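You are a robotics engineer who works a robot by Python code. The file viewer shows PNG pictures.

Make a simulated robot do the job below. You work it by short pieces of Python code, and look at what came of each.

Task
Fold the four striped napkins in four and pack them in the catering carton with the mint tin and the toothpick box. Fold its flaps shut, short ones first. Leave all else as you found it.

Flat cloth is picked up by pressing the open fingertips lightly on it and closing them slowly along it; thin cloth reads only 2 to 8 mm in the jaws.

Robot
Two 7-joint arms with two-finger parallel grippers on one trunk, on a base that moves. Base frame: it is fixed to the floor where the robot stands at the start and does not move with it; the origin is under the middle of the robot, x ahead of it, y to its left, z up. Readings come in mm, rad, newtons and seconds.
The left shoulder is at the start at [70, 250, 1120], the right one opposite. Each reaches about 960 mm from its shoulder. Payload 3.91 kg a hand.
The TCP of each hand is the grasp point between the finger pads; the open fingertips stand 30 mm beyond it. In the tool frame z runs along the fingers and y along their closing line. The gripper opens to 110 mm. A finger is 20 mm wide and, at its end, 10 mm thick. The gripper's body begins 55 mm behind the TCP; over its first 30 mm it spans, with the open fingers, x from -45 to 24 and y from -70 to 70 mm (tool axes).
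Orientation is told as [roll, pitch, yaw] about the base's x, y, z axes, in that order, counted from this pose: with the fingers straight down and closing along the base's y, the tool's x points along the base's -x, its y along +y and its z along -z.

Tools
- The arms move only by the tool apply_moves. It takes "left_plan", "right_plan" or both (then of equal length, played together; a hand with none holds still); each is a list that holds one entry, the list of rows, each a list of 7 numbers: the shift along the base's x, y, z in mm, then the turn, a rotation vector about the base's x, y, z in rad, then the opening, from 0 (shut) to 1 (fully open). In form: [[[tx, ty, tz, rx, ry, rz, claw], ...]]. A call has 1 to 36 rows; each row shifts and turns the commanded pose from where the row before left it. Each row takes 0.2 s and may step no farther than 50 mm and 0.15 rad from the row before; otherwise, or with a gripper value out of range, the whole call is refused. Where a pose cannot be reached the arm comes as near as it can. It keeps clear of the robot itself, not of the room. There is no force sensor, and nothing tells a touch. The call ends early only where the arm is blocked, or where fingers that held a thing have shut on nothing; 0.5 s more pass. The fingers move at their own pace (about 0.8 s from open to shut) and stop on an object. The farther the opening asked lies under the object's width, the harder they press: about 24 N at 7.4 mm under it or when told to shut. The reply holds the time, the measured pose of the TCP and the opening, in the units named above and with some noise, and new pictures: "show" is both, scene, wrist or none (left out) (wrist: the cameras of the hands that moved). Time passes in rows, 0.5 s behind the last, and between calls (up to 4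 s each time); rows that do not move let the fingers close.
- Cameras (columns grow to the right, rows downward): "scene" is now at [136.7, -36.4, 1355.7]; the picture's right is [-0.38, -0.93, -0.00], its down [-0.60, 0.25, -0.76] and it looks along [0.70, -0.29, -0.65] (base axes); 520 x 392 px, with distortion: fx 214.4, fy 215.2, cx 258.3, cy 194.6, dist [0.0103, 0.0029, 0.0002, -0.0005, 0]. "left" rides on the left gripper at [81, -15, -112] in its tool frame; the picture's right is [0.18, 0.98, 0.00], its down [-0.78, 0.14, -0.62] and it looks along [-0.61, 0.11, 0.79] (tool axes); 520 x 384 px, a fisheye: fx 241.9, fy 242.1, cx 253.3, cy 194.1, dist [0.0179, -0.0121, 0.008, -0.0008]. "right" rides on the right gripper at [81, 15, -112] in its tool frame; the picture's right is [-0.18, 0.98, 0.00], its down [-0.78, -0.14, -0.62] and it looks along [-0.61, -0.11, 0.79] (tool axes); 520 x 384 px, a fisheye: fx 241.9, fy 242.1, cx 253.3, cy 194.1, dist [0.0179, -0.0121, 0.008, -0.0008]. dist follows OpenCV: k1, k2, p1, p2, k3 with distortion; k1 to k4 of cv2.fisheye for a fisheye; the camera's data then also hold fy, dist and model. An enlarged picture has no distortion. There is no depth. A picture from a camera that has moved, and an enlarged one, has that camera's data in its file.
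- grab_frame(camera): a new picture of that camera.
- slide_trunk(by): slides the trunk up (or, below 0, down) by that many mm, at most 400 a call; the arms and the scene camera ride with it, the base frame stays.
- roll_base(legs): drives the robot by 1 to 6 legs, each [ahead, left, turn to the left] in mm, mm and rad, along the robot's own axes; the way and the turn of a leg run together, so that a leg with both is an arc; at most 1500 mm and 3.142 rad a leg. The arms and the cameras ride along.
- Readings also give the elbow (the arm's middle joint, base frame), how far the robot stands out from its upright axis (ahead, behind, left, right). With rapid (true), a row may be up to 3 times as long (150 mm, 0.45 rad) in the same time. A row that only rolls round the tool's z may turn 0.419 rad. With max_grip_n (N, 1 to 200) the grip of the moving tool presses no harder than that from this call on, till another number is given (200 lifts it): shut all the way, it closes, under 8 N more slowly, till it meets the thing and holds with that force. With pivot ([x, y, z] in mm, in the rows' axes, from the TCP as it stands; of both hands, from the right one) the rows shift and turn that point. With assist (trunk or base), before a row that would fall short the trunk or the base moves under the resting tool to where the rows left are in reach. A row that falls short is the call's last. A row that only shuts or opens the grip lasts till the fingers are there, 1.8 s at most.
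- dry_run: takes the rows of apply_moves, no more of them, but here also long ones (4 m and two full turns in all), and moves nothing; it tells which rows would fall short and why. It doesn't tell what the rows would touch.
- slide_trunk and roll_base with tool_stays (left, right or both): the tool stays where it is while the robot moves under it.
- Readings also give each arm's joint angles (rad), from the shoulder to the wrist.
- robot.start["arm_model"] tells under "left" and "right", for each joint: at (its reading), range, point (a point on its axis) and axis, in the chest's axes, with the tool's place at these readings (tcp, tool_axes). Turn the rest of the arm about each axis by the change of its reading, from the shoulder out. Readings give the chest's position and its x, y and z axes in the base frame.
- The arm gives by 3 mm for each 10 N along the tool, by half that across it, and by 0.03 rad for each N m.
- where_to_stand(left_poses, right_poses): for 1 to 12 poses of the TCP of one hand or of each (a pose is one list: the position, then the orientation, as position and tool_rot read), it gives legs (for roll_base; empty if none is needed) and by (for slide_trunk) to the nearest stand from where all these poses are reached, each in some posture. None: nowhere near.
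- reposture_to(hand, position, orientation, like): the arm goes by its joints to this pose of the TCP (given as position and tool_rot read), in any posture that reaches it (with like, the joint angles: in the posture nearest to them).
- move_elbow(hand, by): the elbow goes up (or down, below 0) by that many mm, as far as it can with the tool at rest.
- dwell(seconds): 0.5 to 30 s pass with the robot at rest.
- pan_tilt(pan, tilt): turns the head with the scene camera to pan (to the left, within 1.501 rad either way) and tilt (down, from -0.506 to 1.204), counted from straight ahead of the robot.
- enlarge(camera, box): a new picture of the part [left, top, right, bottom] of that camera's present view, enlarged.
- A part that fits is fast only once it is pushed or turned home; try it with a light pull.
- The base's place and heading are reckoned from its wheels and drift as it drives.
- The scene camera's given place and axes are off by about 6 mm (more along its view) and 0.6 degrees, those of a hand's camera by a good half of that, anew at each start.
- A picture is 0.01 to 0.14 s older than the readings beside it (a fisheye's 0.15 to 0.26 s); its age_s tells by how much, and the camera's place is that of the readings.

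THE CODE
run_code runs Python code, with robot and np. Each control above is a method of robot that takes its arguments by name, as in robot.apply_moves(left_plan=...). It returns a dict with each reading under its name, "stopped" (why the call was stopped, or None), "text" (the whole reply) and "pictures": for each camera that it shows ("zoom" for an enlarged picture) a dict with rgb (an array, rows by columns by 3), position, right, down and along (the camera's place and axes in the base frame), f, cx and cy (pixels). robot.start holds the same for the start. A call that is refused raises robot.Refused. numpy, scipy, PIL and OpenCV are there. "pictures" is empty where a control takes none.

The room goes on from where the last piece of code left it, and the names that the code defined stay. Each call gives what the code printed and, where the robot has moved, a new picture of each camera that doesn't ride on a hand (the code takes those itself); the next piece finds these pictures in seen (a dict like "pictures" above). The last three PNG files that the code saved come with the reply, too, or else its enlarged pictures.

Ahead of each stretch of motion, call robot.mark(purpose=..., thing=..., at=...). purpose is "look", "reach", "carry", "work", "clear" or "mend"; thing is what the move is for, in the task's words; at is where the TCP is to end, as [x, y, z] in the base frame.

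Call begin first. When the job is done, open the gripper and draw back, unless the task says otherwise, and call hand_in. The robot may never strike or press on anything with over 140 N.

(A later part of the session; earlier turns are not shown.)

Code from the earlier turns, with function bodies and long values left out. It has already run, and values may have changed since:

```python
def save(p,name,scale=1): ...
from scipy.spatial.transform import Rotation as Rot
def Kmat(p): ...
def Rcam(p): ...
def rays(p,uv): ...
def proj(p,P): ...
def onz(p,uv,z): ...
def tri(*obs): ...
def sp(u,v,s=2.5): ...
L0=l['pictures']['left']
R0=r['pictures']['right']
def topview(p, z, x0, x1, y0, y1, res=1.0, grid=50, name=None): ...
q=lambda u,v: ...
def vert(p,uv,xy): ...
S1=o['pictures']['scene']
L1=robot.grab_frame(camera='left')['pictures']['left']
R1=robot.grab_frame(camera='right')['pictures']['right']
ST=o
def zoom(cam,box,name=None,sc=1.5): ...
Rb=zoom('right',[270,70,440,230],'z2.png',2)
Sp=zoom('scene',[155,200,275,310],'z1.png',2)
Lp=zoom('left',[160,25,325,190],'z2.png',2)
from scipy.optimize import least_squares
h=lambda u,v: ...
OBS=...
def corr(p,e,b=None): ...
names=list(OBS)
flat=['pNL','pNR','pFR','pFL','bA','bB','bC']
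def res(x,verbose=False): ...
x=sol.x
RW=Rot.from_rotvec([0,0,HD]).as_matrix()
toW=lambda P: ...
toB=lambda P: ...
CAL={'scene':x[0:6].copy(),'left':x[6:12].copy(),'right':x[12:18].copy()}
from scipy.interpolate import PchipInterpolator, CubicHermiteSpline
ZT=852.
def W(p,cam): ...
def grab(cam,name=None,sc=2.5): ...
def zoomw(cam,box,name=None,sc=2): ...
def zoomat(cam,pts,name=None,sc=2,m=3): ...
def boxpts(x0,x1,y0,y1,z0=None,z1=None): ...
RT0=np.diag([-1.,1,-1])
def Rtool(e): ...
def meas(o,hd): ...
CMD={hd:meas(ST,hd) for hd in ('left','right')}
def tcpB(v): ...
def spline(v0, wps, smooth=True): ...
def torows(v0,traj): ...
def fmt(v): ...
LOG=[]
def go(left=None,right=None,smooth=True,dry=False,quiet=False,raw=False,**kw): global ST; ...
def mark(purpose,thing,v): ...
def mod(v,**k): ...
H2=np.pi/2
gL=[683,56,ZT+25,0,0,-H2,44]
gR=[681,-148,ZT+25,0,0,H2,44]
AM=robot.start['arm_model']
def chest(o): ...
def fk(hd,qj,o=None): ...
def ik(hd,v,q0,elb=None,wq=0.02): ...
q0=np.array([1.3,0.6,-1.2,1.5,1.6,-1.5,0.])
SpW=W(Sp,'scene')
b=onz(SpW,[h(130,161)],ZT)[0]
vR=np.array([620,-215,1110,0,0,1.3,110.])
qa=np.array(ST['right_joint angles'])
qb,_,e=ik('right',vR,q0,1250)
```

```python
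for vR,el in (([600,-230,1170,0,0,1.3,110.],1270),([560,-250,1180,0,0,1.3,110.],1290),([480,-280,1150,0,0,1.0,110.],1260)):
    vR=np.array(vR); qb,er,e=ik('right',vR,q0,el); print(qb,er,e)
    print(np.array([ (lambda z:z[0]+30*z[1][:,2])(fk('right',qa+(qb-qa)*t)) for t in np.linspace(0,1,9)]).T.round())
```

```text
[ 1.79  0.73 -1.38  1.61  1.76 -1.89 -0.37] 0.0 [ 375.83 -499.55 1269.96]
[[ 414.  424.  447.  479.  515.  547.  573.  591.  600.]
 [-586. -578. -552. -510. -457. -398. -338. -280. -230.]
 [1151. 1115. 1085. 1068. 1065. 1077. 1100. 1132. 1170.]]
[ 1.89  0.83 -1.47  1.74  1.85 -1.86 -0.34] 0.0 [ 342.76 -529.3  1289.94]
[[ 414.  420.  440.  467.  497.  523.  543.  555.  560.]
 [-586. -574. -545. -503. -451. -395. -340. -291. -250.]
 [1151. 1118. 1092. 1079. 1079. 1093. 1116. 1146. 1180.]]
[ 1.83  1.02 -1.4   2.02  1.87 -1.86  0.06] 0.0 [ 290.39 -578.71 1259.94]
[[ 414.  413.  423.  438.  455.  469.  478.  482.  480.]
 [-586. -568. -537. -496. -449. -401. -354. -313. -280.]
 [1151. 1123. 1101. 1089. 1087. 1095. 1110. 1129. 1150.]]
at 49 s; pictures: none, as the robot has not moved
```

```python
def eulB(v): return Rot.from_matrix(RW@Rot.from_euler('xyz',v[3:6]).as_matrix()).as_euler('xyz')
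vR=np.array([520,-260,1190,0,0,1.1,110.]); qb,er,e=ik('right',vR,q0,1290); print(qb,er,e)
print(np.array([ (lambda z:z[0]+30*z[1][:,2])(fk('right',qa+(qb-qa)*t)) for t in np.linspace(0,1,9)]).T.round())
mark('reach','pink striped napkin, far right corner',gR)
try:
    o=robot.reposture_to(hand='right',position=[float(a) for a in tcpB(vR)],orientation=[float(a) for a in eulB(vR)],like=[float(a) for a in qb]); ST=o
    print(o['text']); CMD['right']=meas(o,'right'); print(fmt(CMD['right']))
    o=robot.pan_tilt(pan=-0.1,tilt=0.85); ST=o
    go(left=[(12,mod(gL,z=ZT+100,x=660)),(4,gL)],right=[(12,mod(gR,z=ZT+100,x=660,y=-160)),(4,gR)],dry=True)
except robot.Refused as e: print(e)
```

```text
[ 1.91  0.9  -1.44  1.85  1.9  -1.88 -0.08] 0.0 [ 321.14 -548.68 1289.94]
[[ 414.  417.  432.  455.  479.  499.  513.  520.  520.]
 [-586. -571. -540. -497. -447. -394. -343. -297. -260.]
 [1151. 1122. 1100. 1090. 1093. 1108. 1131. 1159. 1190.]]
time: 54.0
left_position: [588.4, -285.1, 1158.8]
left_tool_rot: [0.009, -0.002, 0.124]
left_finger_gap: 110.0
left_joint angles: [1.845, 0.295, -1.491, 1.749, 1.852, -1.686, 1.478]
left_elbow: [485.9, 68.9, 1305.8]
right_position: [635.5, -526.0, 1220.1]
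right_tool_rot: [0.003, 0.0, 1.22]
right_finger_gap: 110.0
right_joint angles: [1.873, 0.894, -1.382, 1.862, 1.89, -1.915, -0.056]
right_elbow: [476.9, -835.9, 1282.0]
trunk travel left (down, up): [-634.0, 306.0]
robot x, y, heading: [87.7, -331.7, 0.123]
stands out: [590.0, 290.0, 410.0, 630.0]
chest position: [93.5, -331.2, 1199.0]
chest axes: [[0.9924, 0.1231, -0.0039], [-0.1231, 0.9924, 0.001], [0.004, -0.0005, 1.0]]
head pan, tilt: [-0.389, 0.707]
[519.8 -259.8 1190.1 | 0.003 0.000 1.097 | 110.0]
left n 16 max step 25.0 0.179
right n 16 max step 29.5 0.054
every row is in reach
at 55 s; pictures: scene
```

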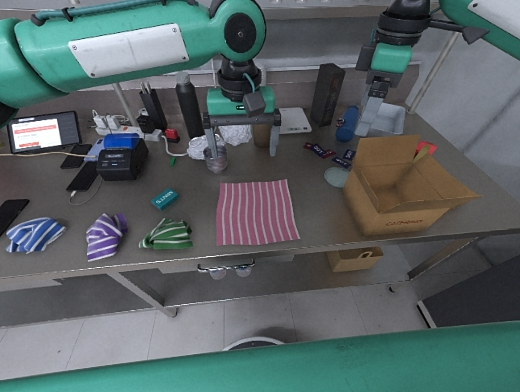

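```python
mark('reach','pink striped napkin, far corners',gR)
go(left=[(11,mod(gL,z=ZT+110,x=655,w=-1.33,g=55)),(5,gL)],right=[(11,mod(gR,z=ZT+110,x=655,y=-162,g=55)),(5,gR)])
def look(names=('left','right','scene'),box=(400,760,-230,150),z1=120):
    out={}
    for i,c in enumerate(names):
        if c=='scene': out[c]=zoomat('scene',boxpts(*box,ZT,ZT+z1),'v%d.png'%i,2)
        else: out[c]=grab(c,'v%d.png'%i,2)
    return out
V=look()
print(ST['left_joint angles'],ST['right_joint angles'])
```

```text
left cmd [683.0 56.0 877.0 | 0.000 0.000 -1.571 | 44.0] meas [681.9 57.4 878.2 | -0.002 0.002 -1.568 | 44.0]
right cmd [681.0 -148.0 877.0 | 0.000 0.000 1.571 | 44.0] meas [681.3 -147.8 876.7 | -0.002 0.002 1.575 | 44.0]
[1.456, 0.3, -1.648, 1.272, 1.494, -1.431, -0.586] [1.454, 0.49, -1.644, 1.375, 1.487, -1.422, -0.681]
at 60 s; pictures: scene, v0.png, v1.png, v2.png
```

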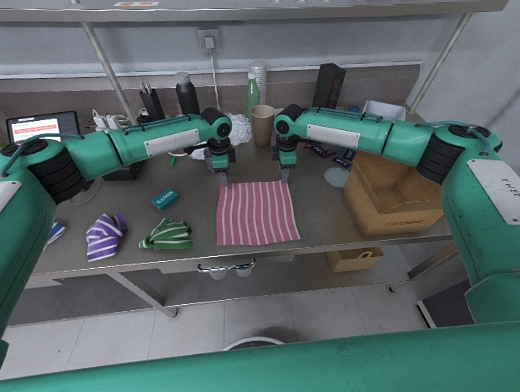

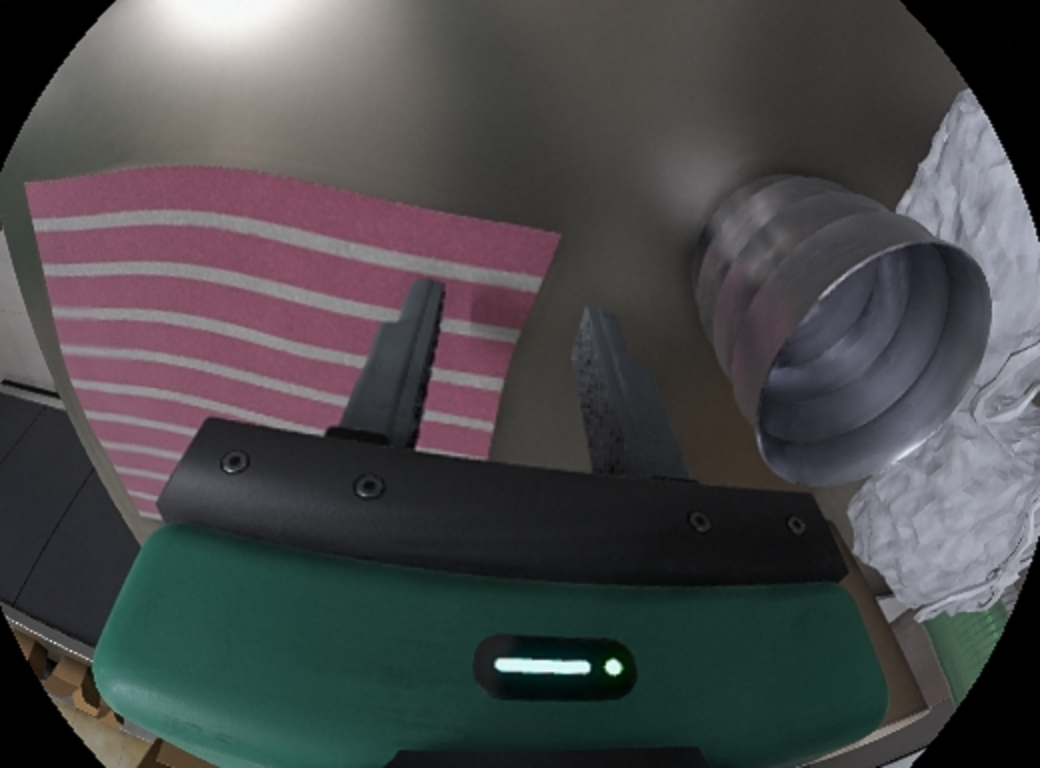

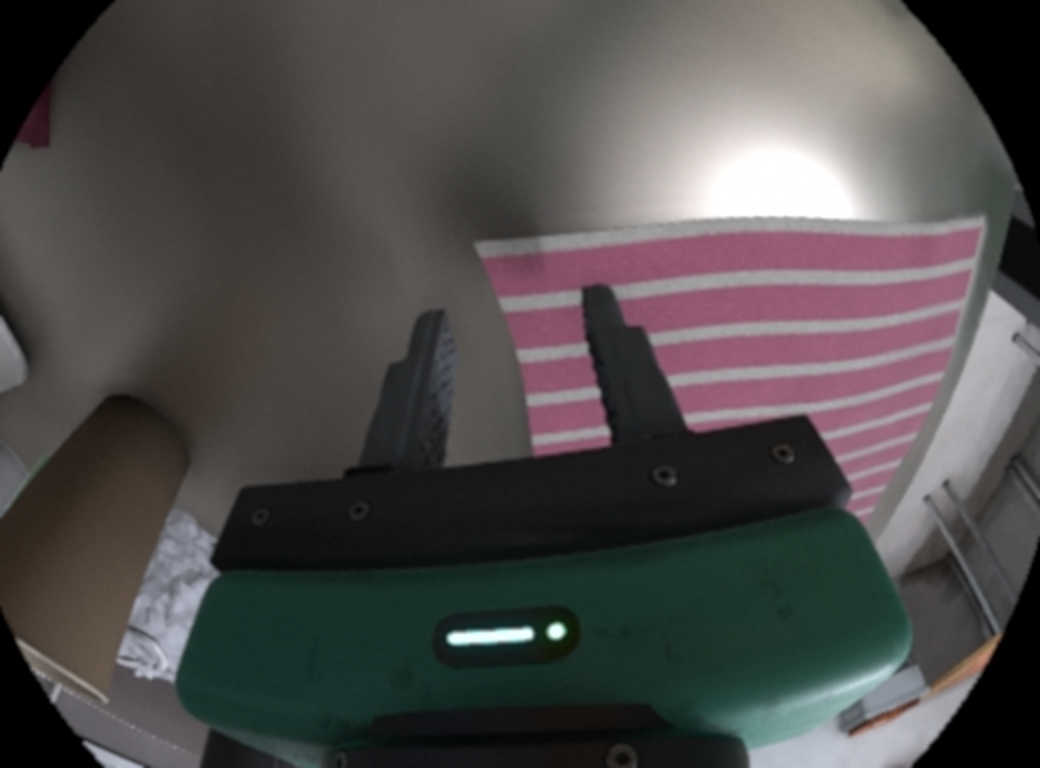

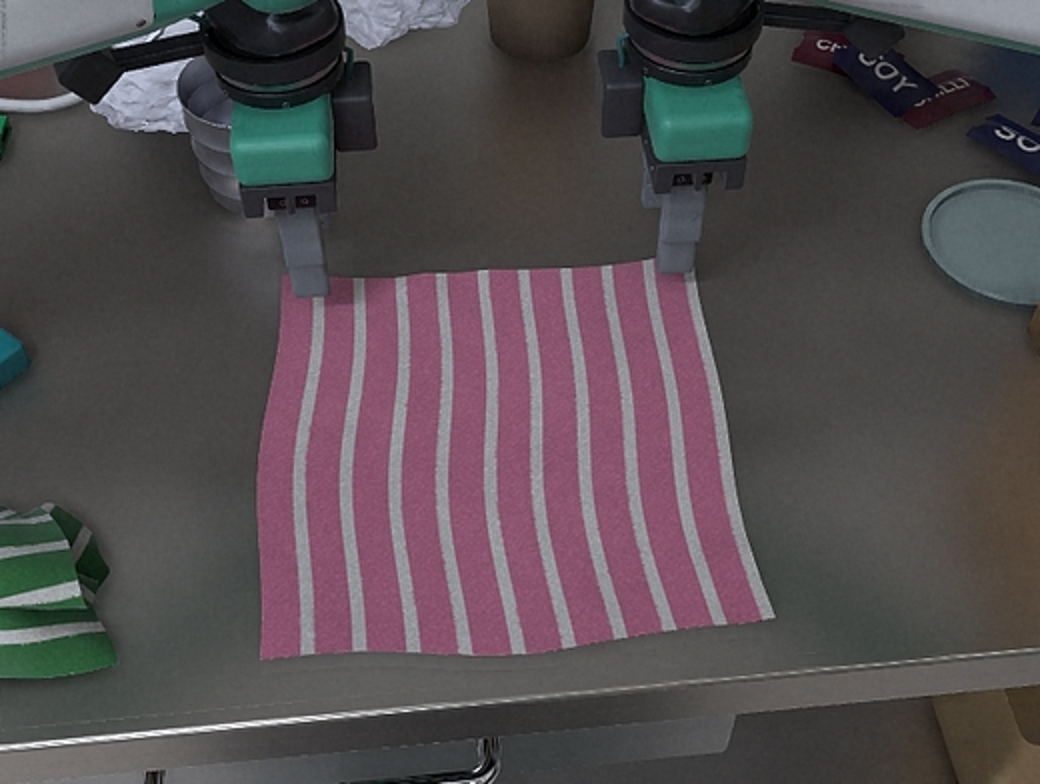

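```python
def fingerpts(v):
    R=Rtool(v[3:6]); g=v[6]/2
    return np.array([v[:3]+R@np.array([x,y,0]) for y in (-g,g) for x in (10,-10)])
for hd in ('left','right'):
    print(hd,(proj(V[hd],fingerpts(meas(ST,hd)))+.5)*2-.5)
    print(' scene',((proj(V['scene'],fingerpts(mod(meas(ST,hd),dg=20)))+.5)*2-.5).tolist())
for z in (848,852,856):
    print(z,onz(V['left'],[h(561,234),h(25,183)],z).tolist(),onz(V['right'],[h(474,242),h(985,215)],z).tolist())
print(onz(V['scene'],[h(282,276),h(260,659),h(775,618)],853))
print(tri((V['left'],h(561,234)),(W(Lp,'left'),h(733,993))),tri((V['left'],h(25,183)),(W(Lp,'left'),h(959,302))),tri((V['right'],h(474,242)),(W(Rb,'right'),h(828,698))))
print(toW(ST['right_elbow']))
```

```text
left [[443.2  283.21]
 [436.68 335.89]
 [577.97 305.94]
 [563.1  355.92]]
 scene [[294.97220005068675, 302.7360522783474], [330.7774243581467, 300.26444664501173], [296.36542314449014, 223.5912432476955], [330.2664258030127, 221.38019122180782]]
right [[437.94 309.66]
 [452.22 357.24]
 [566.8  288.19]
 [573.36 338.36]]
 scene [[671.8883212216856, 201.5993402603575], [639.091033195825, 203.87167533186113], [691.334292808613, 278.3279222131051], [656.7670339909973, 280.8510065815438]]
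848 [[697.7131623942344, 80.52383871932011, 848.0], [438.9328306742534, 85.70413463368808, 848.0]] [[690.0407105218783, -168.89419590371057, 848.0], [433.97133672612256, -163.9104558472655, 848.0]]
852 [[697.0409720679459, 81.82579392765524, 852.0], [444.3771057879469, 86.88364969860692, 852.0]] [[689.4906891013011, -170.32708423494302, 852.0], [439.34442804548394, -165.4586225258587, 852.0]]
856 [[696.3687817416574, 83.12774913599037, 856.0], [449.82138090164045, 88.06316476352575, 856.0]] [[688.940667680724, -171.7599725661755, 856.0], [444.7175193648453, -167.00678920445188, 856.0]]
[[ 696.03   78.95  853.  ]
 [ 444.77   83.86  853.  ]
 [ 443.43 -163.97  853.  ]]
(array([698.1,  80.6, 850.7]), [1.1, 1.1]) (array([445.3,  85.1, 851.7]), [2.0, 2.0]) (array([ 689.3, -173.8,  859. ]), [1.2, 1.2])
[ 430.94 -419.04 1156.  ]
at 60 s; pictures: none, as the robot has not moved
```

```python
V0=V; M0={hd:meas(ST,hd) for hd in CMD}
go(left=[(2,mod(gL,z=858,x=684)),(2,mod(gL,z=850,x=684))],right=[(2,mod(gR,z=858,x=680)),(2,mod(gR,z=850,x=680))])
def tipzoom(hd,name,m=55):
    p=grab(hd); uv=proj(p,meas(ST,hd)[:3])[0]
    return zoomw(hd,[uv[0]-m,uv[1]-m,uv[0]+m,uv[1]+m],name,1.6)
ZL=tipzoom('left','v0.png'); ZR=tipzoom('right','v1.png')
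ZS=zoomat('scene',boxpts(600,720,-200,110,ZT,ZT+40),'v2.png',2)
```

```text
left cmd [684.0 56.0 850.0 | 0.000 0.000 -1.571 | 44.0] meas [683.6 57.0 850.5 | -0.002 0.002 -1.568 | 44.0]
right cmd [680.0 -148.0 850.0 | 0.000 0.000 1.571 | 44.0] meas [680.4 -148.5 850.1 | -0.002 0.002 1.575 | 44.0]
at 64 s; pictures: scene, v0.png, v1.png, v2.png
```

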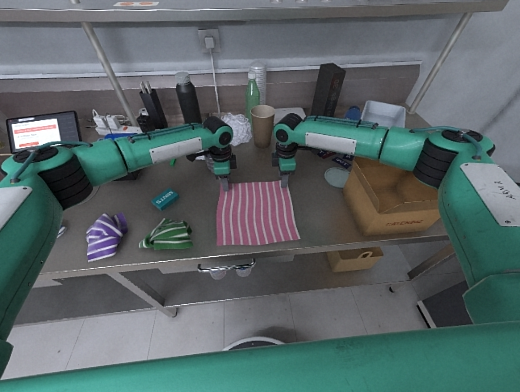

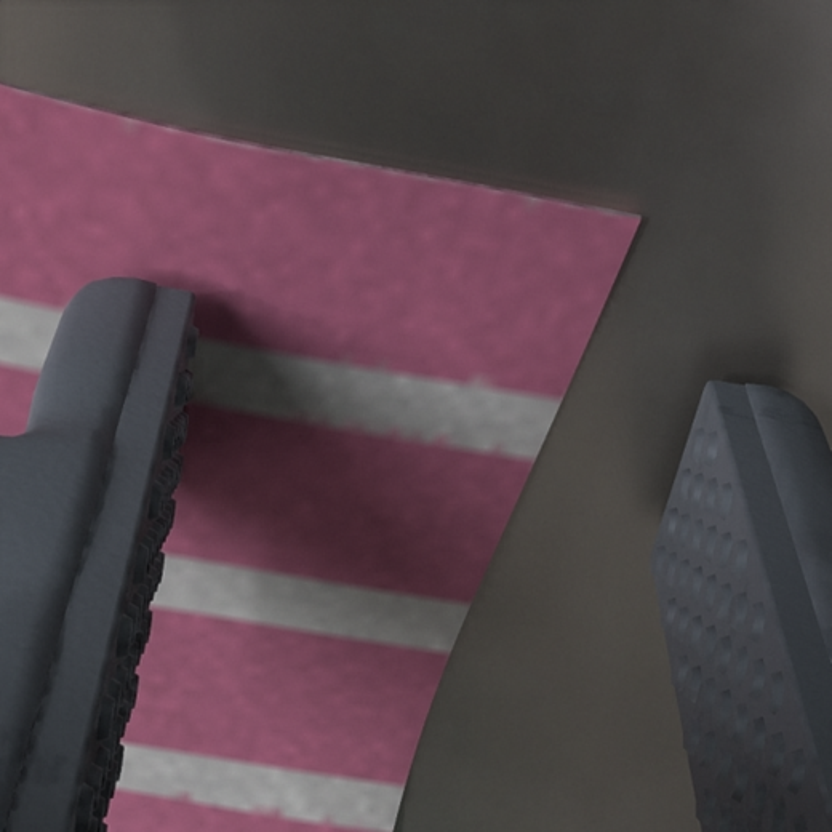

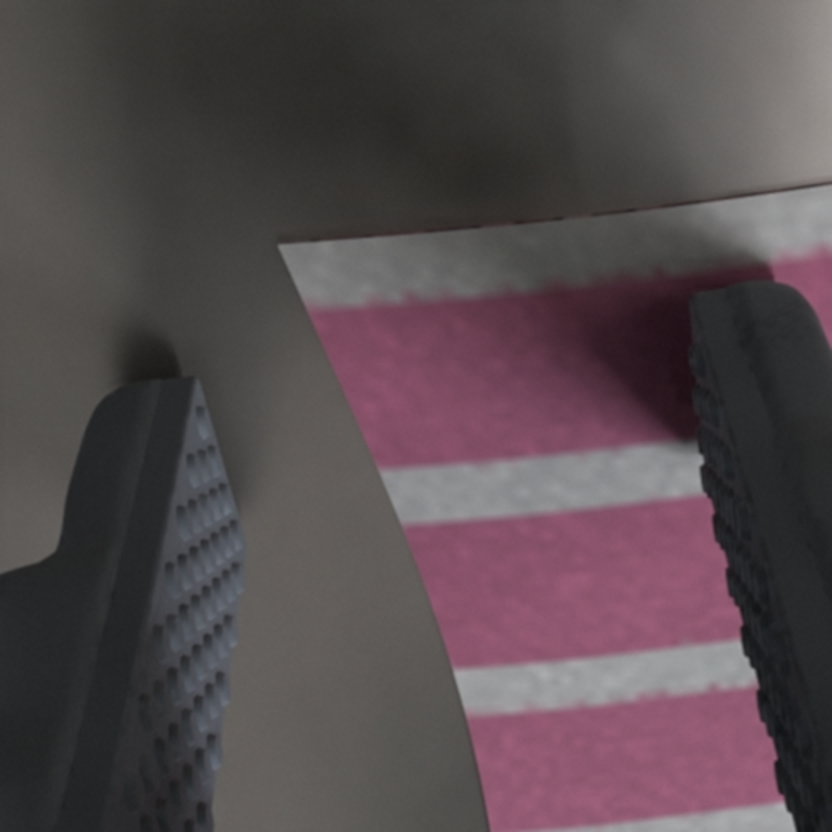

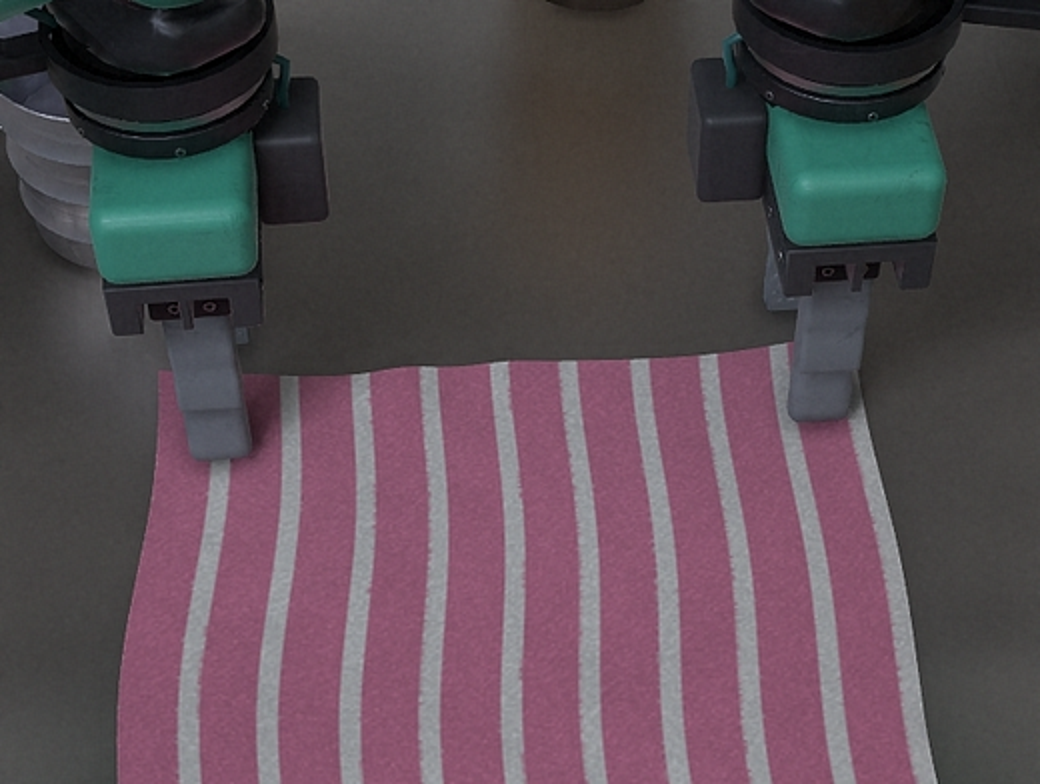

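```python
M1={hd:meas(ST,hd) for hd in CMD}; ZL1,ZR1,ZS1=ZL,ZR,ZS
go(left=[(2,mod(CMD['left'],z=845.5))],right=[(2,mod(CMD['right'],z=845.5))])
ZL=tipzoom('left','v0.png'); ZR=tipzoom('right','v1.png')
```

```text
left cmd [684.0 56.0 845.5 | 0.000 0.000 -1.571 | 44.0] meas [682.9 57.1 849.3 | -0.002 0.002 -1.568 | 44.0]
right cmd [680.0 -148.0 845.5 | 0.000 0.000 1.571 | 44.0] meas [680.6 -148.0 849.1 | -0.002 0.004 1.575 | 44.0]
at 64 s; pictures: scene, v0.png, v1.png
```

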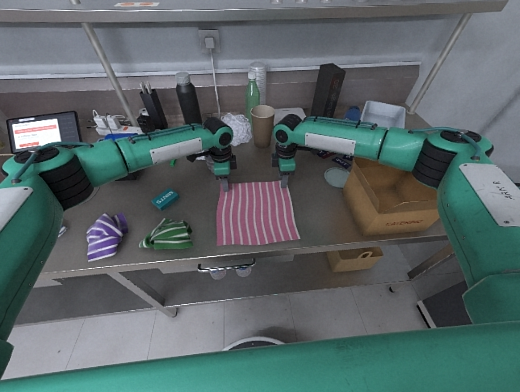

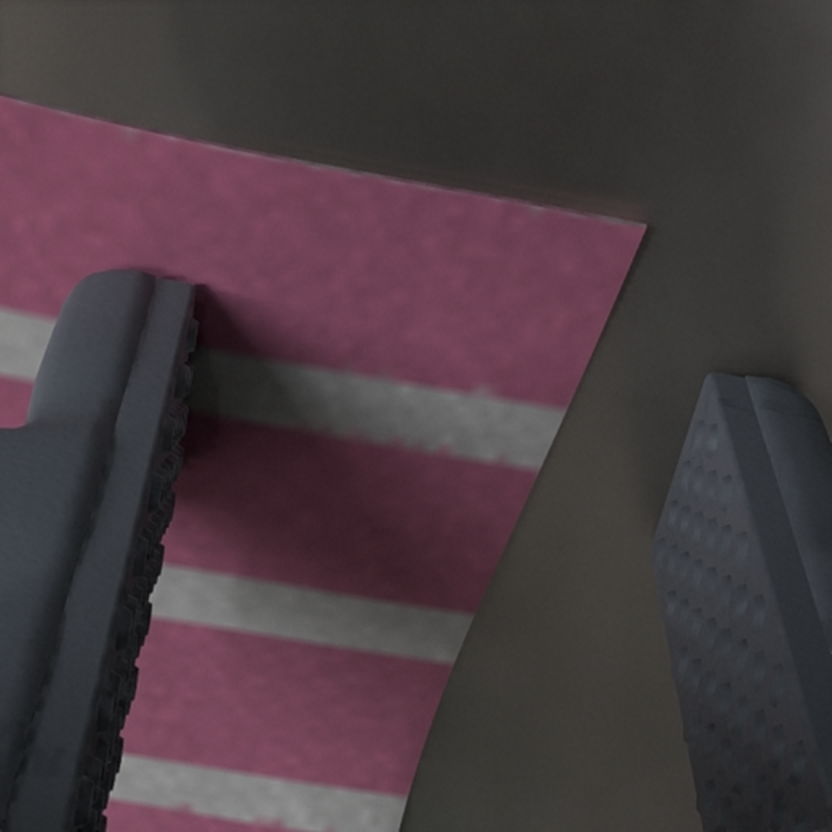

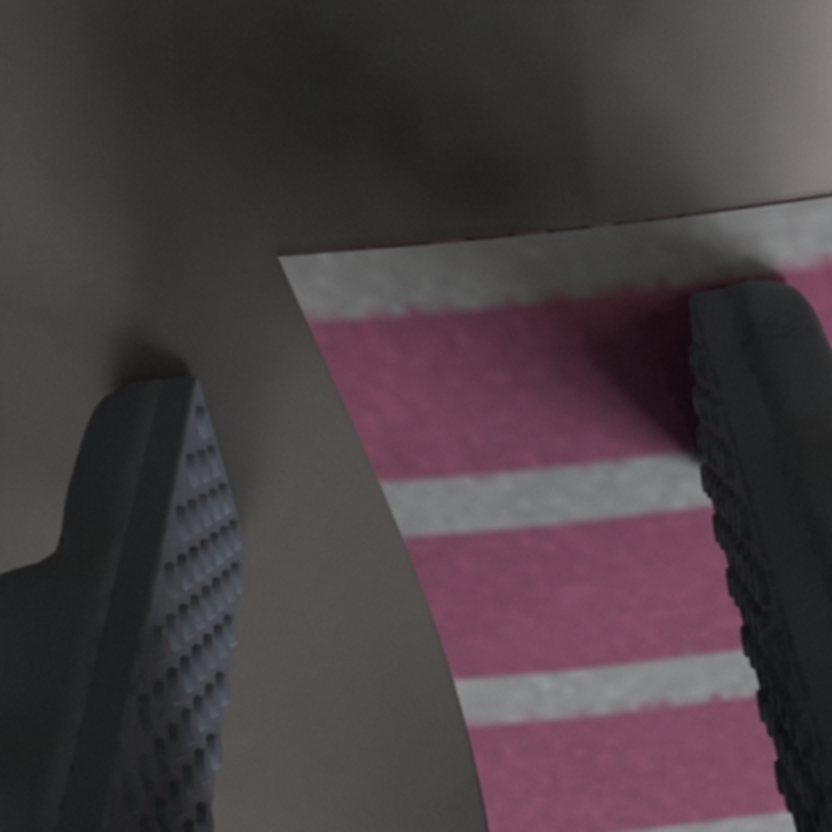

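```python
M2={hd:meas(ST,hd) for hd in CMD}; ZL2,ZR2=ZL,ZR
ZT=849.2
mark('work','pink striped napkin, pinch far corners',CMD['right'])
def closing(v,z,n=6): return [(1,mod(v,z=z,g=v[6]-5)),(n-1,mod(v,z=z,g=7)),(1,mod(v,z=z,g=0)),(1,mod(v,z=z,g=0))]
go(left=closing(CMD['left'],847),right=closing(CMD['right'],847),smooth=False)
ZL=tipzoom('left','v0.png'); ZR=tipzoom('right','v1.png')
ZS=zoomat('scene',boxpts(430,740,-200,110,ZT,ZT+40),'v2.png',2)
```

```text
left cmd [684.0 56.0 847.0 | 0.000 0.000 -1.571 | 0.0] meas [683.3 57.2 849.5 | -0.003 -0.004 -1.568 | 7.5]
right cmd [680.0 -148.0 847.0 | 0.000 0.000 1.571 | 0.0] meas [680.7 -147.6 849.1 | 0.000 0.002 1.577 | 2.0]
at 67 s; pictures: scene, v0.png, v1.png, v2.png
```

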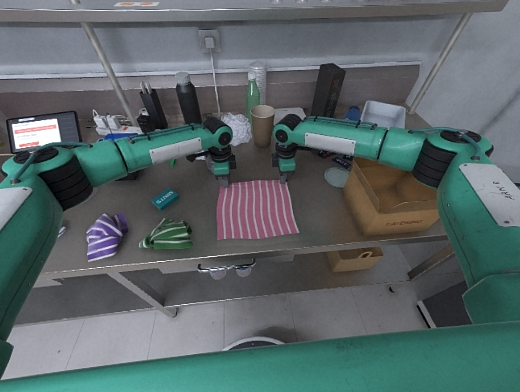

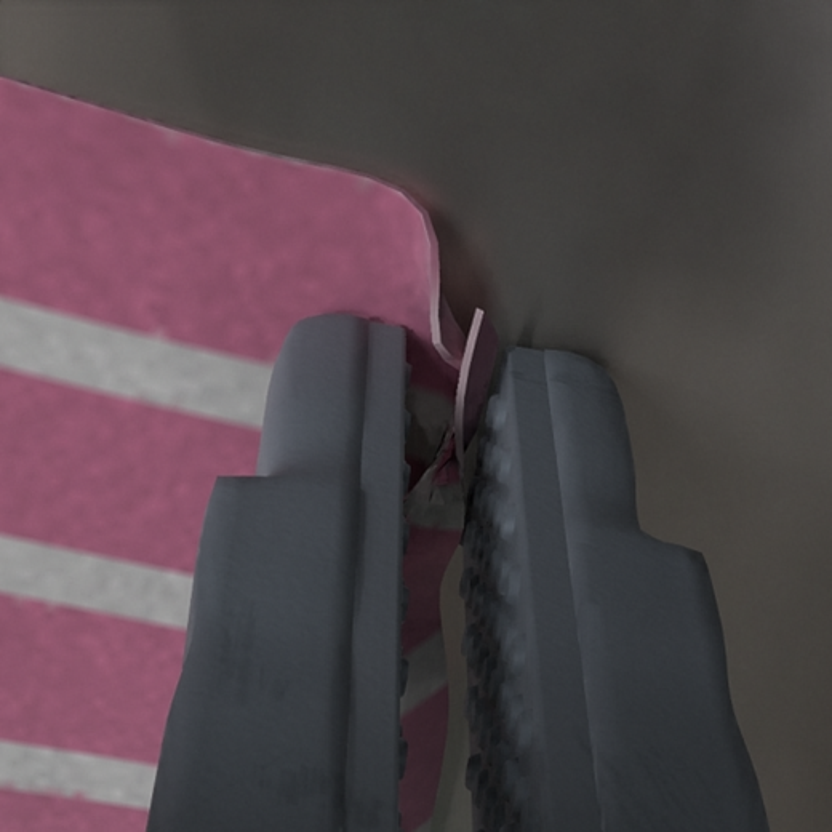

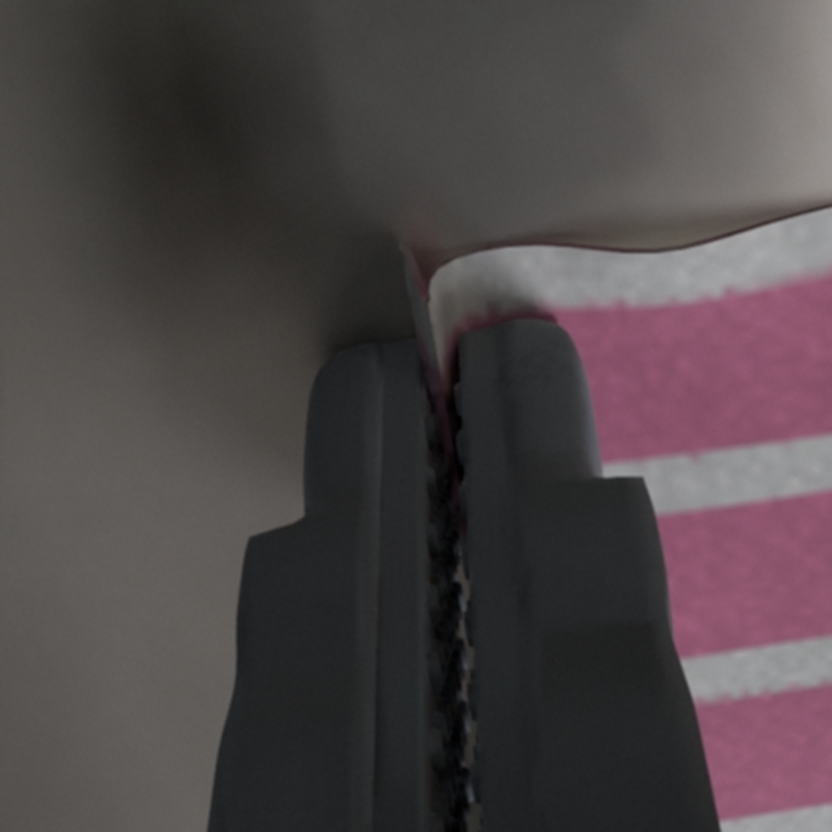

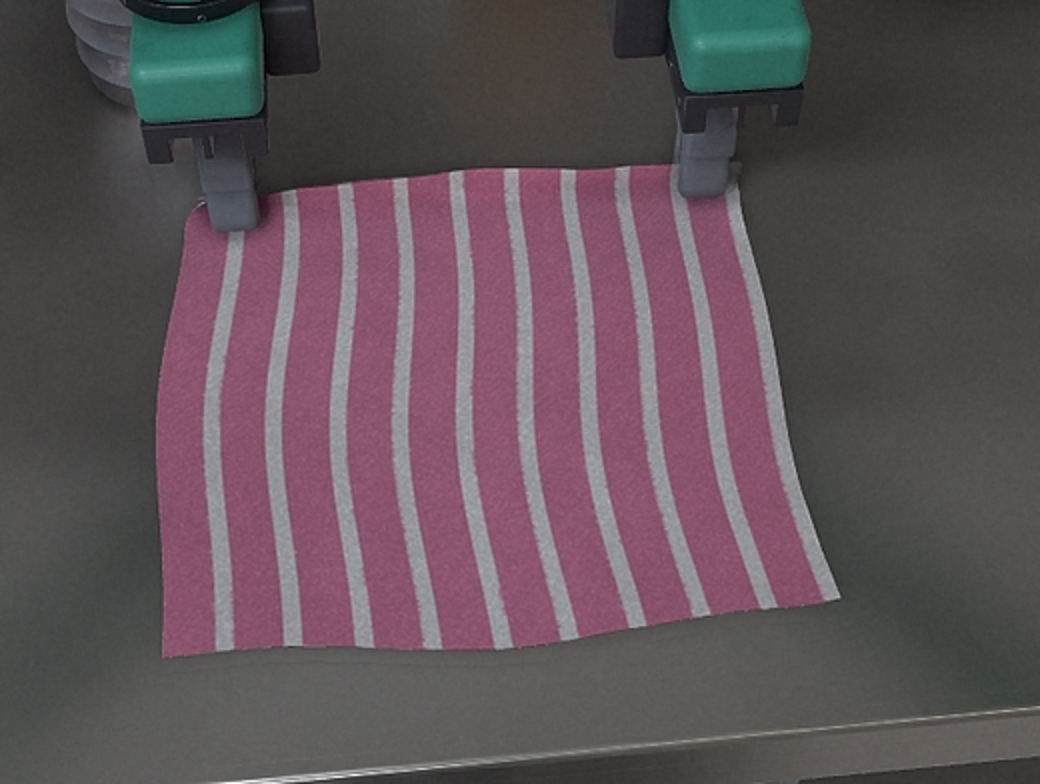

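```python
def unW(p):
    # back to the told camera (base frame)
    n=dict(p); n['position']=toB(p['position'])
    for k in ('right','down','along'): n[k]=p[k]@RW.T
    e=CAL[p['cam']]; R2=Rcam(n); R=Rot.from_rotvec(e[3:6]).as_matrix().T@R2
    n.update(position=n['position']-e[:3]@R,right=R[0],down=R[1],along=R[2]); return n
g16=lambda u,v:sp(u,v,1.6)
uL,uR,uS=unW(V0['left']),unW(V0['right']),unW(V0['scene']); uZL,uZR,uZS=unW(ZL1),unW(ZR1),unW(ZS1)
OB2={k:list(v) for k,v in OBS.items()}
OB2['pFL']+=[('l',2,uL,h(561,234)),('s',2,uS,h(282,276)),('l',2,uZL,g16(640,215)),('s',2,uZS,h(160,371))]
OB2['pNL']+=[('l',2,uL,h(25,183)),('s',2,uS,h(260,659))]
OB2['pFR']+=[('r',2,uR,h(474,242)),('r',2,uZR,g16(278,244))]
OB2['pNR']+=[('r',2,uR,h(985,215)),('s',2,uS,h(775,618))]
mL0=np.r_[0,0,0]; 
def toolpt(v,loc): return toB(v[:3]+Rtool(v[3:6])@np.array(loc,float))
st1={hd:None for hd in CMD}
FO=[('l',uZL,M1['left'],10,-1,g16(192,293)),('l',uZL,M1['left'],10,1,g16(709,381)),('l',uZL,M1['left'],-10,1,g16(654,560)),
    ('r',uZR,M1['right'],10,-1,g16(195,377)),('r',uZR,M1['right'],-10,-1,g16(244,552)),('r',uZR,M1['right'],10,1,g16(692,296))]
ml,mr=meas(robot.start,'left'),meas(robot.start,'right')
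FO+=[('l',L0,ml,10,-1,sp(429,336)),('l',L0,ml,10,1,sp(850,407)),('l',L0,ml,-10,1,sp(825,462)),('r',R0,mr,10,-1,sp(446,408)),('r',R0,mr,-10,-1,sp(464,462)),('r',R0,mr,10,1,sp(848,345)),('r',R0,mr,-10,1,sp(847,402))]
def res2(x,verbose=False):
    E={'s':x[0:6],'l':x[6:12],'r':x[12:18]}; b=x[18:21]; dl=x[21]; off={('l',1):x[22:28],('r',1):x[28:34],('l',2):x[34:40],('r',2):x[40:46],('s',1):x[46:52]}; X=x[52:].reshape(-1,3); r_=[]
    for n,P in zip(names,X):
        for c,st,p,uv in OB2[n]:
            pp=corr(p,E[c]+off.get((c,max(st,1)),0),b if st==0 else None)
            sg=0.8*max(1,p['f']/900)
            e=(proj(pp,P)[0]-uv); r_+=list(e/sg)
            if verbose and np.abs(e).max()>2*sg: print(n,c,st,e)
        if n in flat: r_.append((P[2]-ZT-(1 if n[0]=='p' else 0))/0.7)
    for c,p,v,xx,sg_,uv in FO:
        e=proj(corr(p,E[c]),toolpt(v,[xx,sg_*(v[6]/2+dl),0]))[0]-uv; sg=0.8*max(1,p['f']/300); r_+=list(e/sg)
        if verbose: print('finger',c,e/p['f']*160)
    r_+=list(E['s']/np.array([4,4,7,.008,.008,.008]))+list(E['l']/np.array([3,3,4,.007,.007,.007]))+list(E['r']/np.array([3,3,4,.007,.007,.007]))+list(b/np.array([8,8,.01]))+[dl-1.2]
    for k,v in off.items(): r_+=list(v/np.array([1,1,1,.0015,.0015,.0015])/(2.5 if k[1]==1 else 1))
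    return np.array(r_)
sol=least_squares(res2,np.r_[x[:21],1.2,np.zeros(30),x[22:]],loss='soft_l1',x_scale='jac'); x2=sol.x; res2(x2,True)
np.set_printoptions(precision=4); print(x2[:18].reshape(3,6),x2[18:22],x2[22:52].reshape(5,6),sep='\n'); np.set_printoptions(precision=1)
PT={n:toW(P) for n,P in zip(names,x2[52:].reshape(-1,3))}
for n in PT: print(n,PT[n])
uZS3=unW(ZS)
CAL={'scene':x2[0:6].copy(),'left':x2[6:12].copy(),'right':x2[12:18].copy()}
print(onz(W(uZS3,'scene'),[h(163,657),h(840,599),h(505,650)],ZT+1))
```

```text
rB s 1 [0.23 2.03]
fNl s 0 [-0.58  1.63]
fFr s 0 [-2.06  2.17]
finger l [-0.25  0.  ]
finger l [-0.09  0.05]
finger l [-0.43  0.32]
finger r [-0.35 -0.01]
finger r [-0.09 -0.14]
finger r [-0.25 -0.22]
finger l [ 0.99 -0.43]
finger l [ 0.25 -0.57]
finger l [0.28 0.25]
finger r [0.15 0.04]
finger r [1.4  0.57]
finger r [ 0.23 -0.49]
finger r [0.36 1.07]
[[ 2.1956 -0.2242 -3.1184  0.0086  0.0041  0.0048]
 [-1.5969  0.1472  4.6871 -0.0028  0.0028  0.0057]
 [-3.5564 -0.0033 -2.0561  0.0013 -0.0001 -0.0049]]
[-2.72   -0.5413  0.0039  1.3235]
[[ 3.0267 -0.5418 -1.691  -0.0026  0.0028  0.0013]
 [ 0.068  -1.3374 -1.0046 -0.0007 -0.0007 -0.0008]
 [-0.2127  0.294   0.6461  0.0002 -0.0003  0.0002]
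 [-0.7605  0.2939  0.4579  0.0002  0.0004 -0.0002]
 [ 0.8357 -0.2688 -0.2975  0.0013 -0.0004 -0.0006]]
pNL [443.6  84.9 850.1]
pNR [ 442.6 -164.6  850.3]
pFR [ 693.6 -169.6  850.2]
pFL [696.7  80.5 850.3]
bA [ 434.4 -354.5  849.6]
bB [ 612.5 -352.   849.3]
bC [ 436.3 -551.7  848.8]
rA [ 436.5 -354.8  963.6]
rB [ 612.4 -351.4  965.2]
rC [ 437.4 -552.3  964.2]
rD [ 614.1 -551.   965.7]
fLn [ 441.9 -336.6 1011.9]
fLf [ 605.3 -334.8 1011.9]
fRf [ 607.8 -568.2 1011.4]
fNl [ 403.2 -361.  1051.7]
fNr [ 405.3 -547.7 1050.4]
fFl [ 645.5 -358.1 1050.7]
fFr [ 656.5 -555.7 1043.4]
tc [ 421.8 -936.   838.4]
[[ 462.8   83.9  850.2]
 [ 464.  -165.4  850.2]
 [ 454.3  -39.7  850.2]]
at 67 s; pictures: none, as the robot has not moved
```

```python
def arc(v,x1,y1,zend,hgt,roll,n=14):
    out=[]; 
    for i in range(1,n+1):
        s_=i/n; s_=0.5*(s_+ (3*s_**2-2*s_**3)); th=np.pi*s_; a=(1-np.cos(th))/2; a=0.6*a+0.4*s_
        out.append([v[0]+(x1-v[0])*a,v[1]+(y1-v[1])*a,v[2]+(zend-v[2])*s_+hgt*np.sin(th),v[3]+(roll-v[3])*s_,v[4],v[5],v[6]])
    return np.array(out)
tl=arc(CMD['left'],490,59,ZT+13,72,0.5); tr=arc(CMD['right'],490,-145,ZT+13,72,-0.5)
mark('work','pink striped napkin, first fold',tr[-1])
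go(left=tl,right=tr,raw=True)
V=look(box=(420,680,-200,110),z1=40)
```

```text
left cmd [490.0 59.0 862.2 | 0.500 0.000 -1.571 | 0.0] meas [488.7 60.6 863.8 | 0.501 0.004 -1.571 | 7.1]
right cmd [490.0 -145.0 862.2 | -0.500 0.000 1.571 | 0.0] meas [490.5 -145.2 862.6 | -0.501 0.002 1.575 | 2.0]
at 70 s; pictures: scene, v0.png, v1.png, v2.png
```

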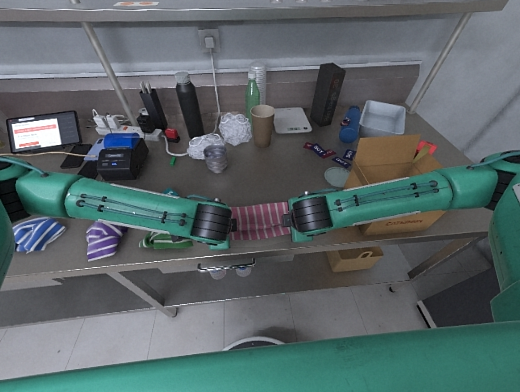

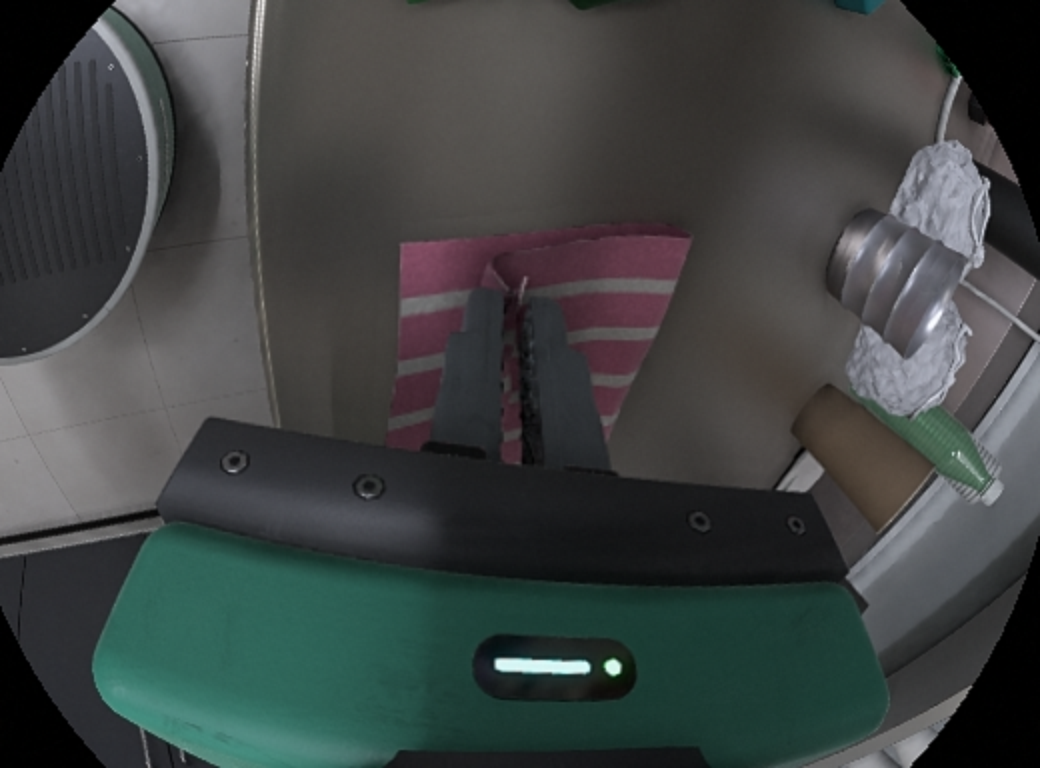

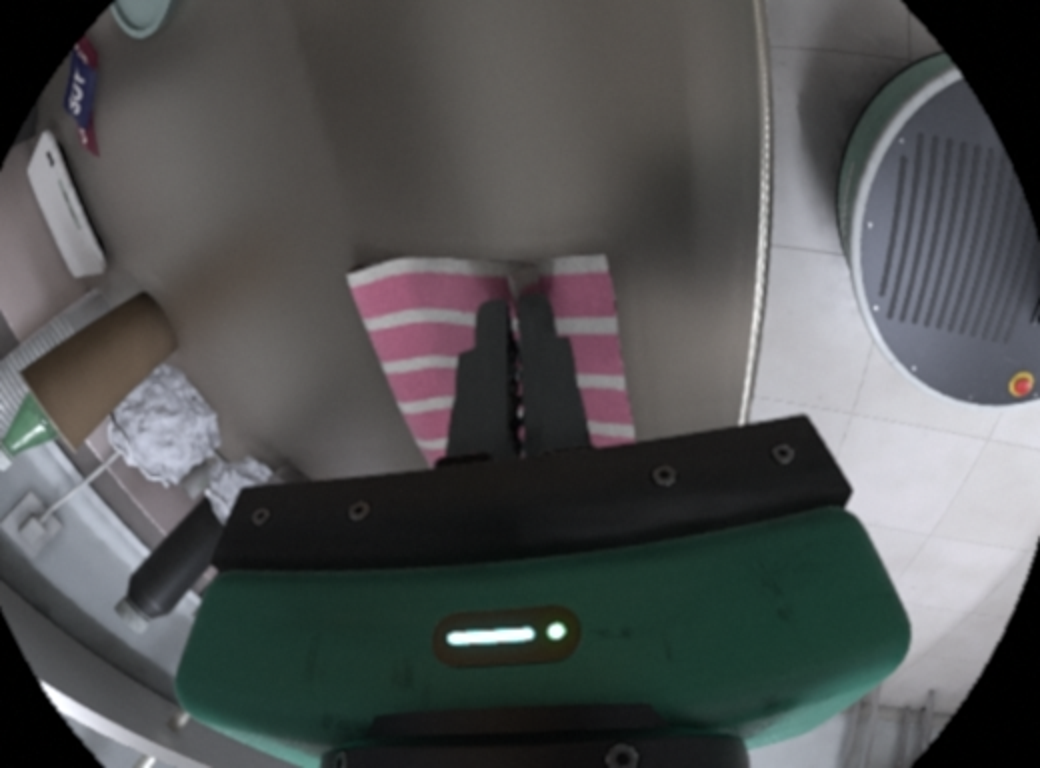

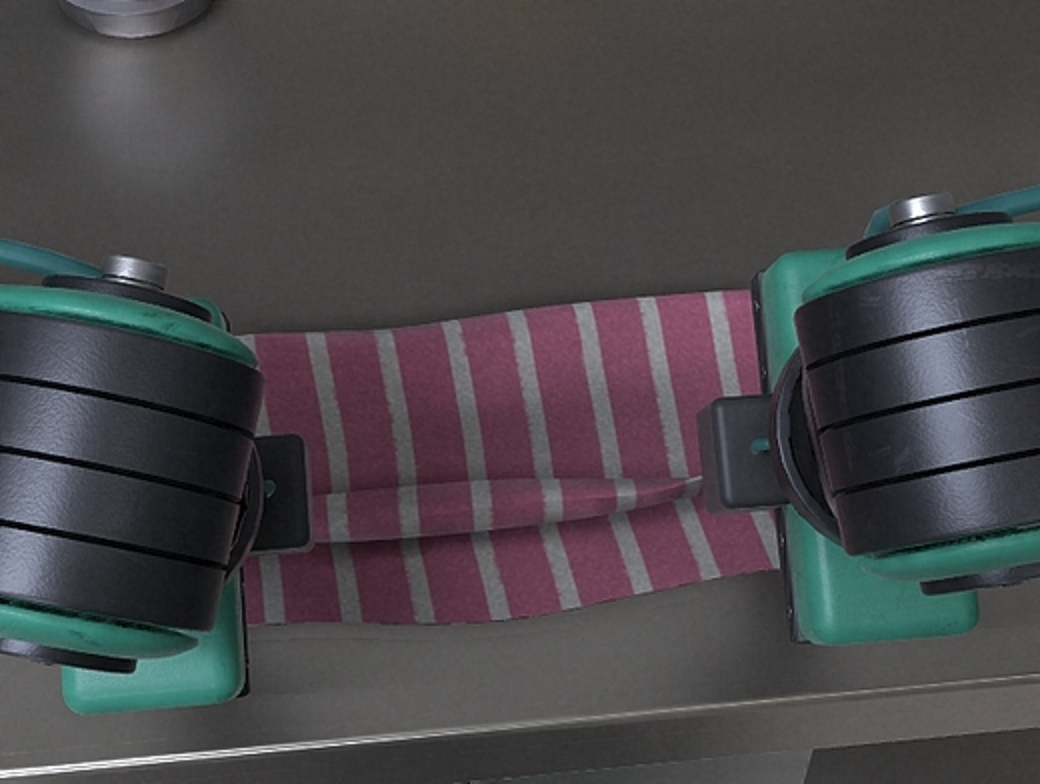

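```python
print('left near corner',onz(V['left'],[h(400,242)],ZT+1),'crease',onz(V['left'],[h(691,237)],ZT+4),onz(V['left'],[h(691,237)],ZT+8))
print('right near corner',onz(V['right'],[h(606,255)],ZT+1),'crease',onz(V['right'],[h(348,275)],ZT+4),onz(V['right'],[h(348,275)],ZT+8))
print('scene crease',onz(V['scene'],[h(260,335),h(500,312),h(740,290)],ZT+6),'near',onz(V['scene'],[h(260,622),h(500,621),h(770,570)],ZT+1))
ZL=tipzoom('left','v0.png',80); ZR=tipzoom('right','v1.png',80)
```

```text
left near corner [[453.1  84.5 850.2]] crease [[577.6  88.1 853.2]] [[572.2  89.7 857.2]]
right near corner [[ 460.8 -166.9  850.2]] crease [[ 581.  -155.   853.2]] [[ 575.8 -157.2  857.2]]
scene crease [[ 576.2   39.7  855.2]
 [ 578.9  -51.6  855.2]
 [ 581.1 -144.7  855.2]] near [[ 457.5   41.5  850.2]
 [ 450.4  -39.6  850.2]
 [ 461.5 -134.5  850.2]]
at 70 s; pictures: v0.png, v1.png
```

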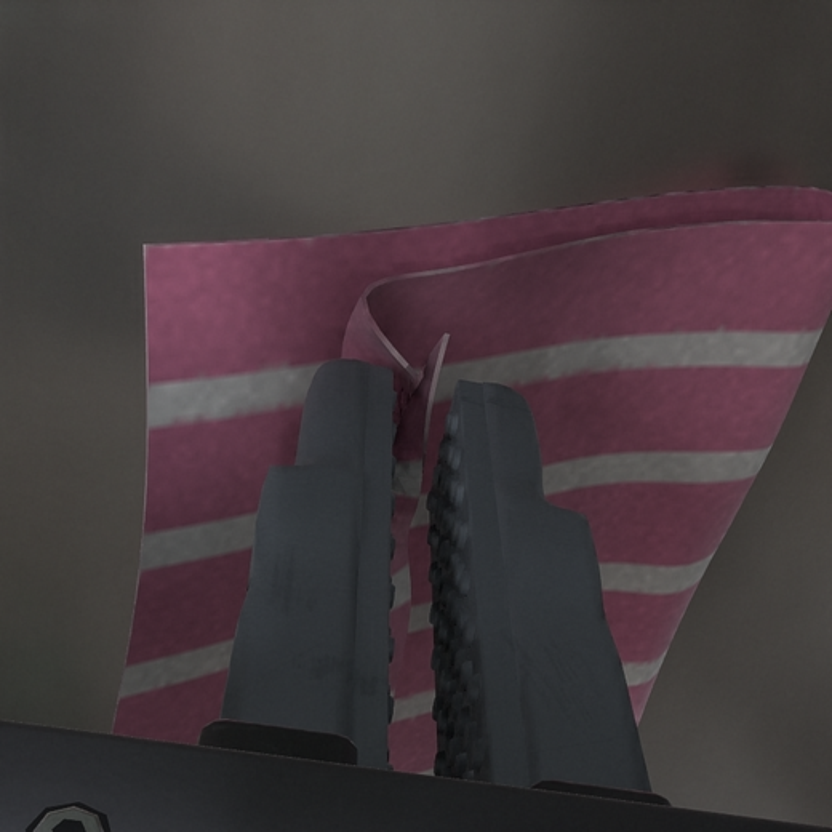

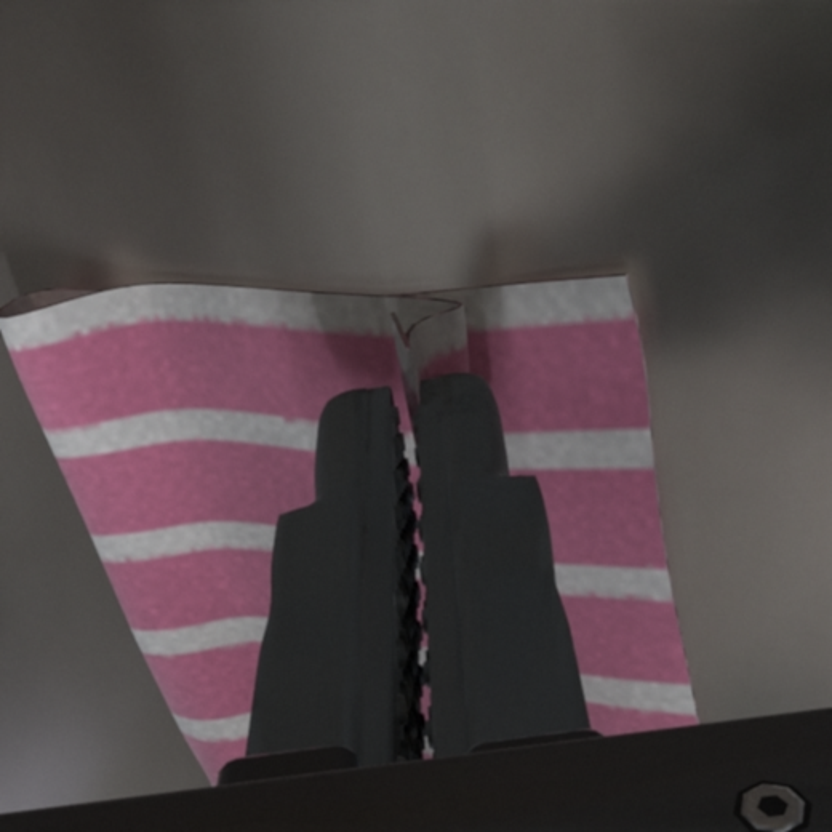

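```python
a=CMD['left']; b=CMD['right']
mark('clear','pink striped napkin',mod(b,dx=-35,z=ZT+60))
go(left=[(2,mod(a,dx=-8,z=ZT+17,g=26)),(2,mod(a,dx=-36,z=ZT+22,g=32)),(2,mod(a,dx=-42,z=ZT+65,g=36,r=0.35,dy=10))],
   right=[(2,mod(b,dx=-8,z=ZT+17,g=26)),(2,mod(b,dx=-36,z=ZT+22,g=32)),(2,mod(b,dx=-42,z=ZT+65,g=36,r=-0.35))])
gR=np.array([518,72,ZT+45,0,0,0,46.])
mark('reach','pink striped napkin, left short edge',gR)
go(left=[(7,[505,220,990,0.1,0,-0.75,44]),(7,[555,295,1010,0,0,0,44])],right=[(7,[485,-50,ZT+95,-0.1,0,0.78,46]),(7,gR)])
V=look(box=(420,620,-200,130),z1=30)
```

```text
left cmd [448.0 69.0 914.2 | 0.350 0.000 -1.571 | 36.0] meas [447.2 70.2 915.8 | 0.345 -0.002 -1.572 | 36.4]
right cmd [448.0 -145.0 914.2 | -0.350 0.000 1.571 | 36.0] meas [448.5 -145.8 914.9 | -0.354 0.000 1.577 | 36.0]
left cmd [555.0 295.0 1010.0 | -0.000 0.000 0.000 | 44.0] meas [554.5 297.0 1011.5 | 0.000 0.000 -0.003 | 42.3]
right cmd [518.0 72.0 894.2 | 0.000 0.000 0.000 | 46.0] meas [518.1 71.9 894.9 | -0.005 0.002 0.008 | 46.1]
at 76 s; pictures: scene, v0.png, v1.png, v2.png
```

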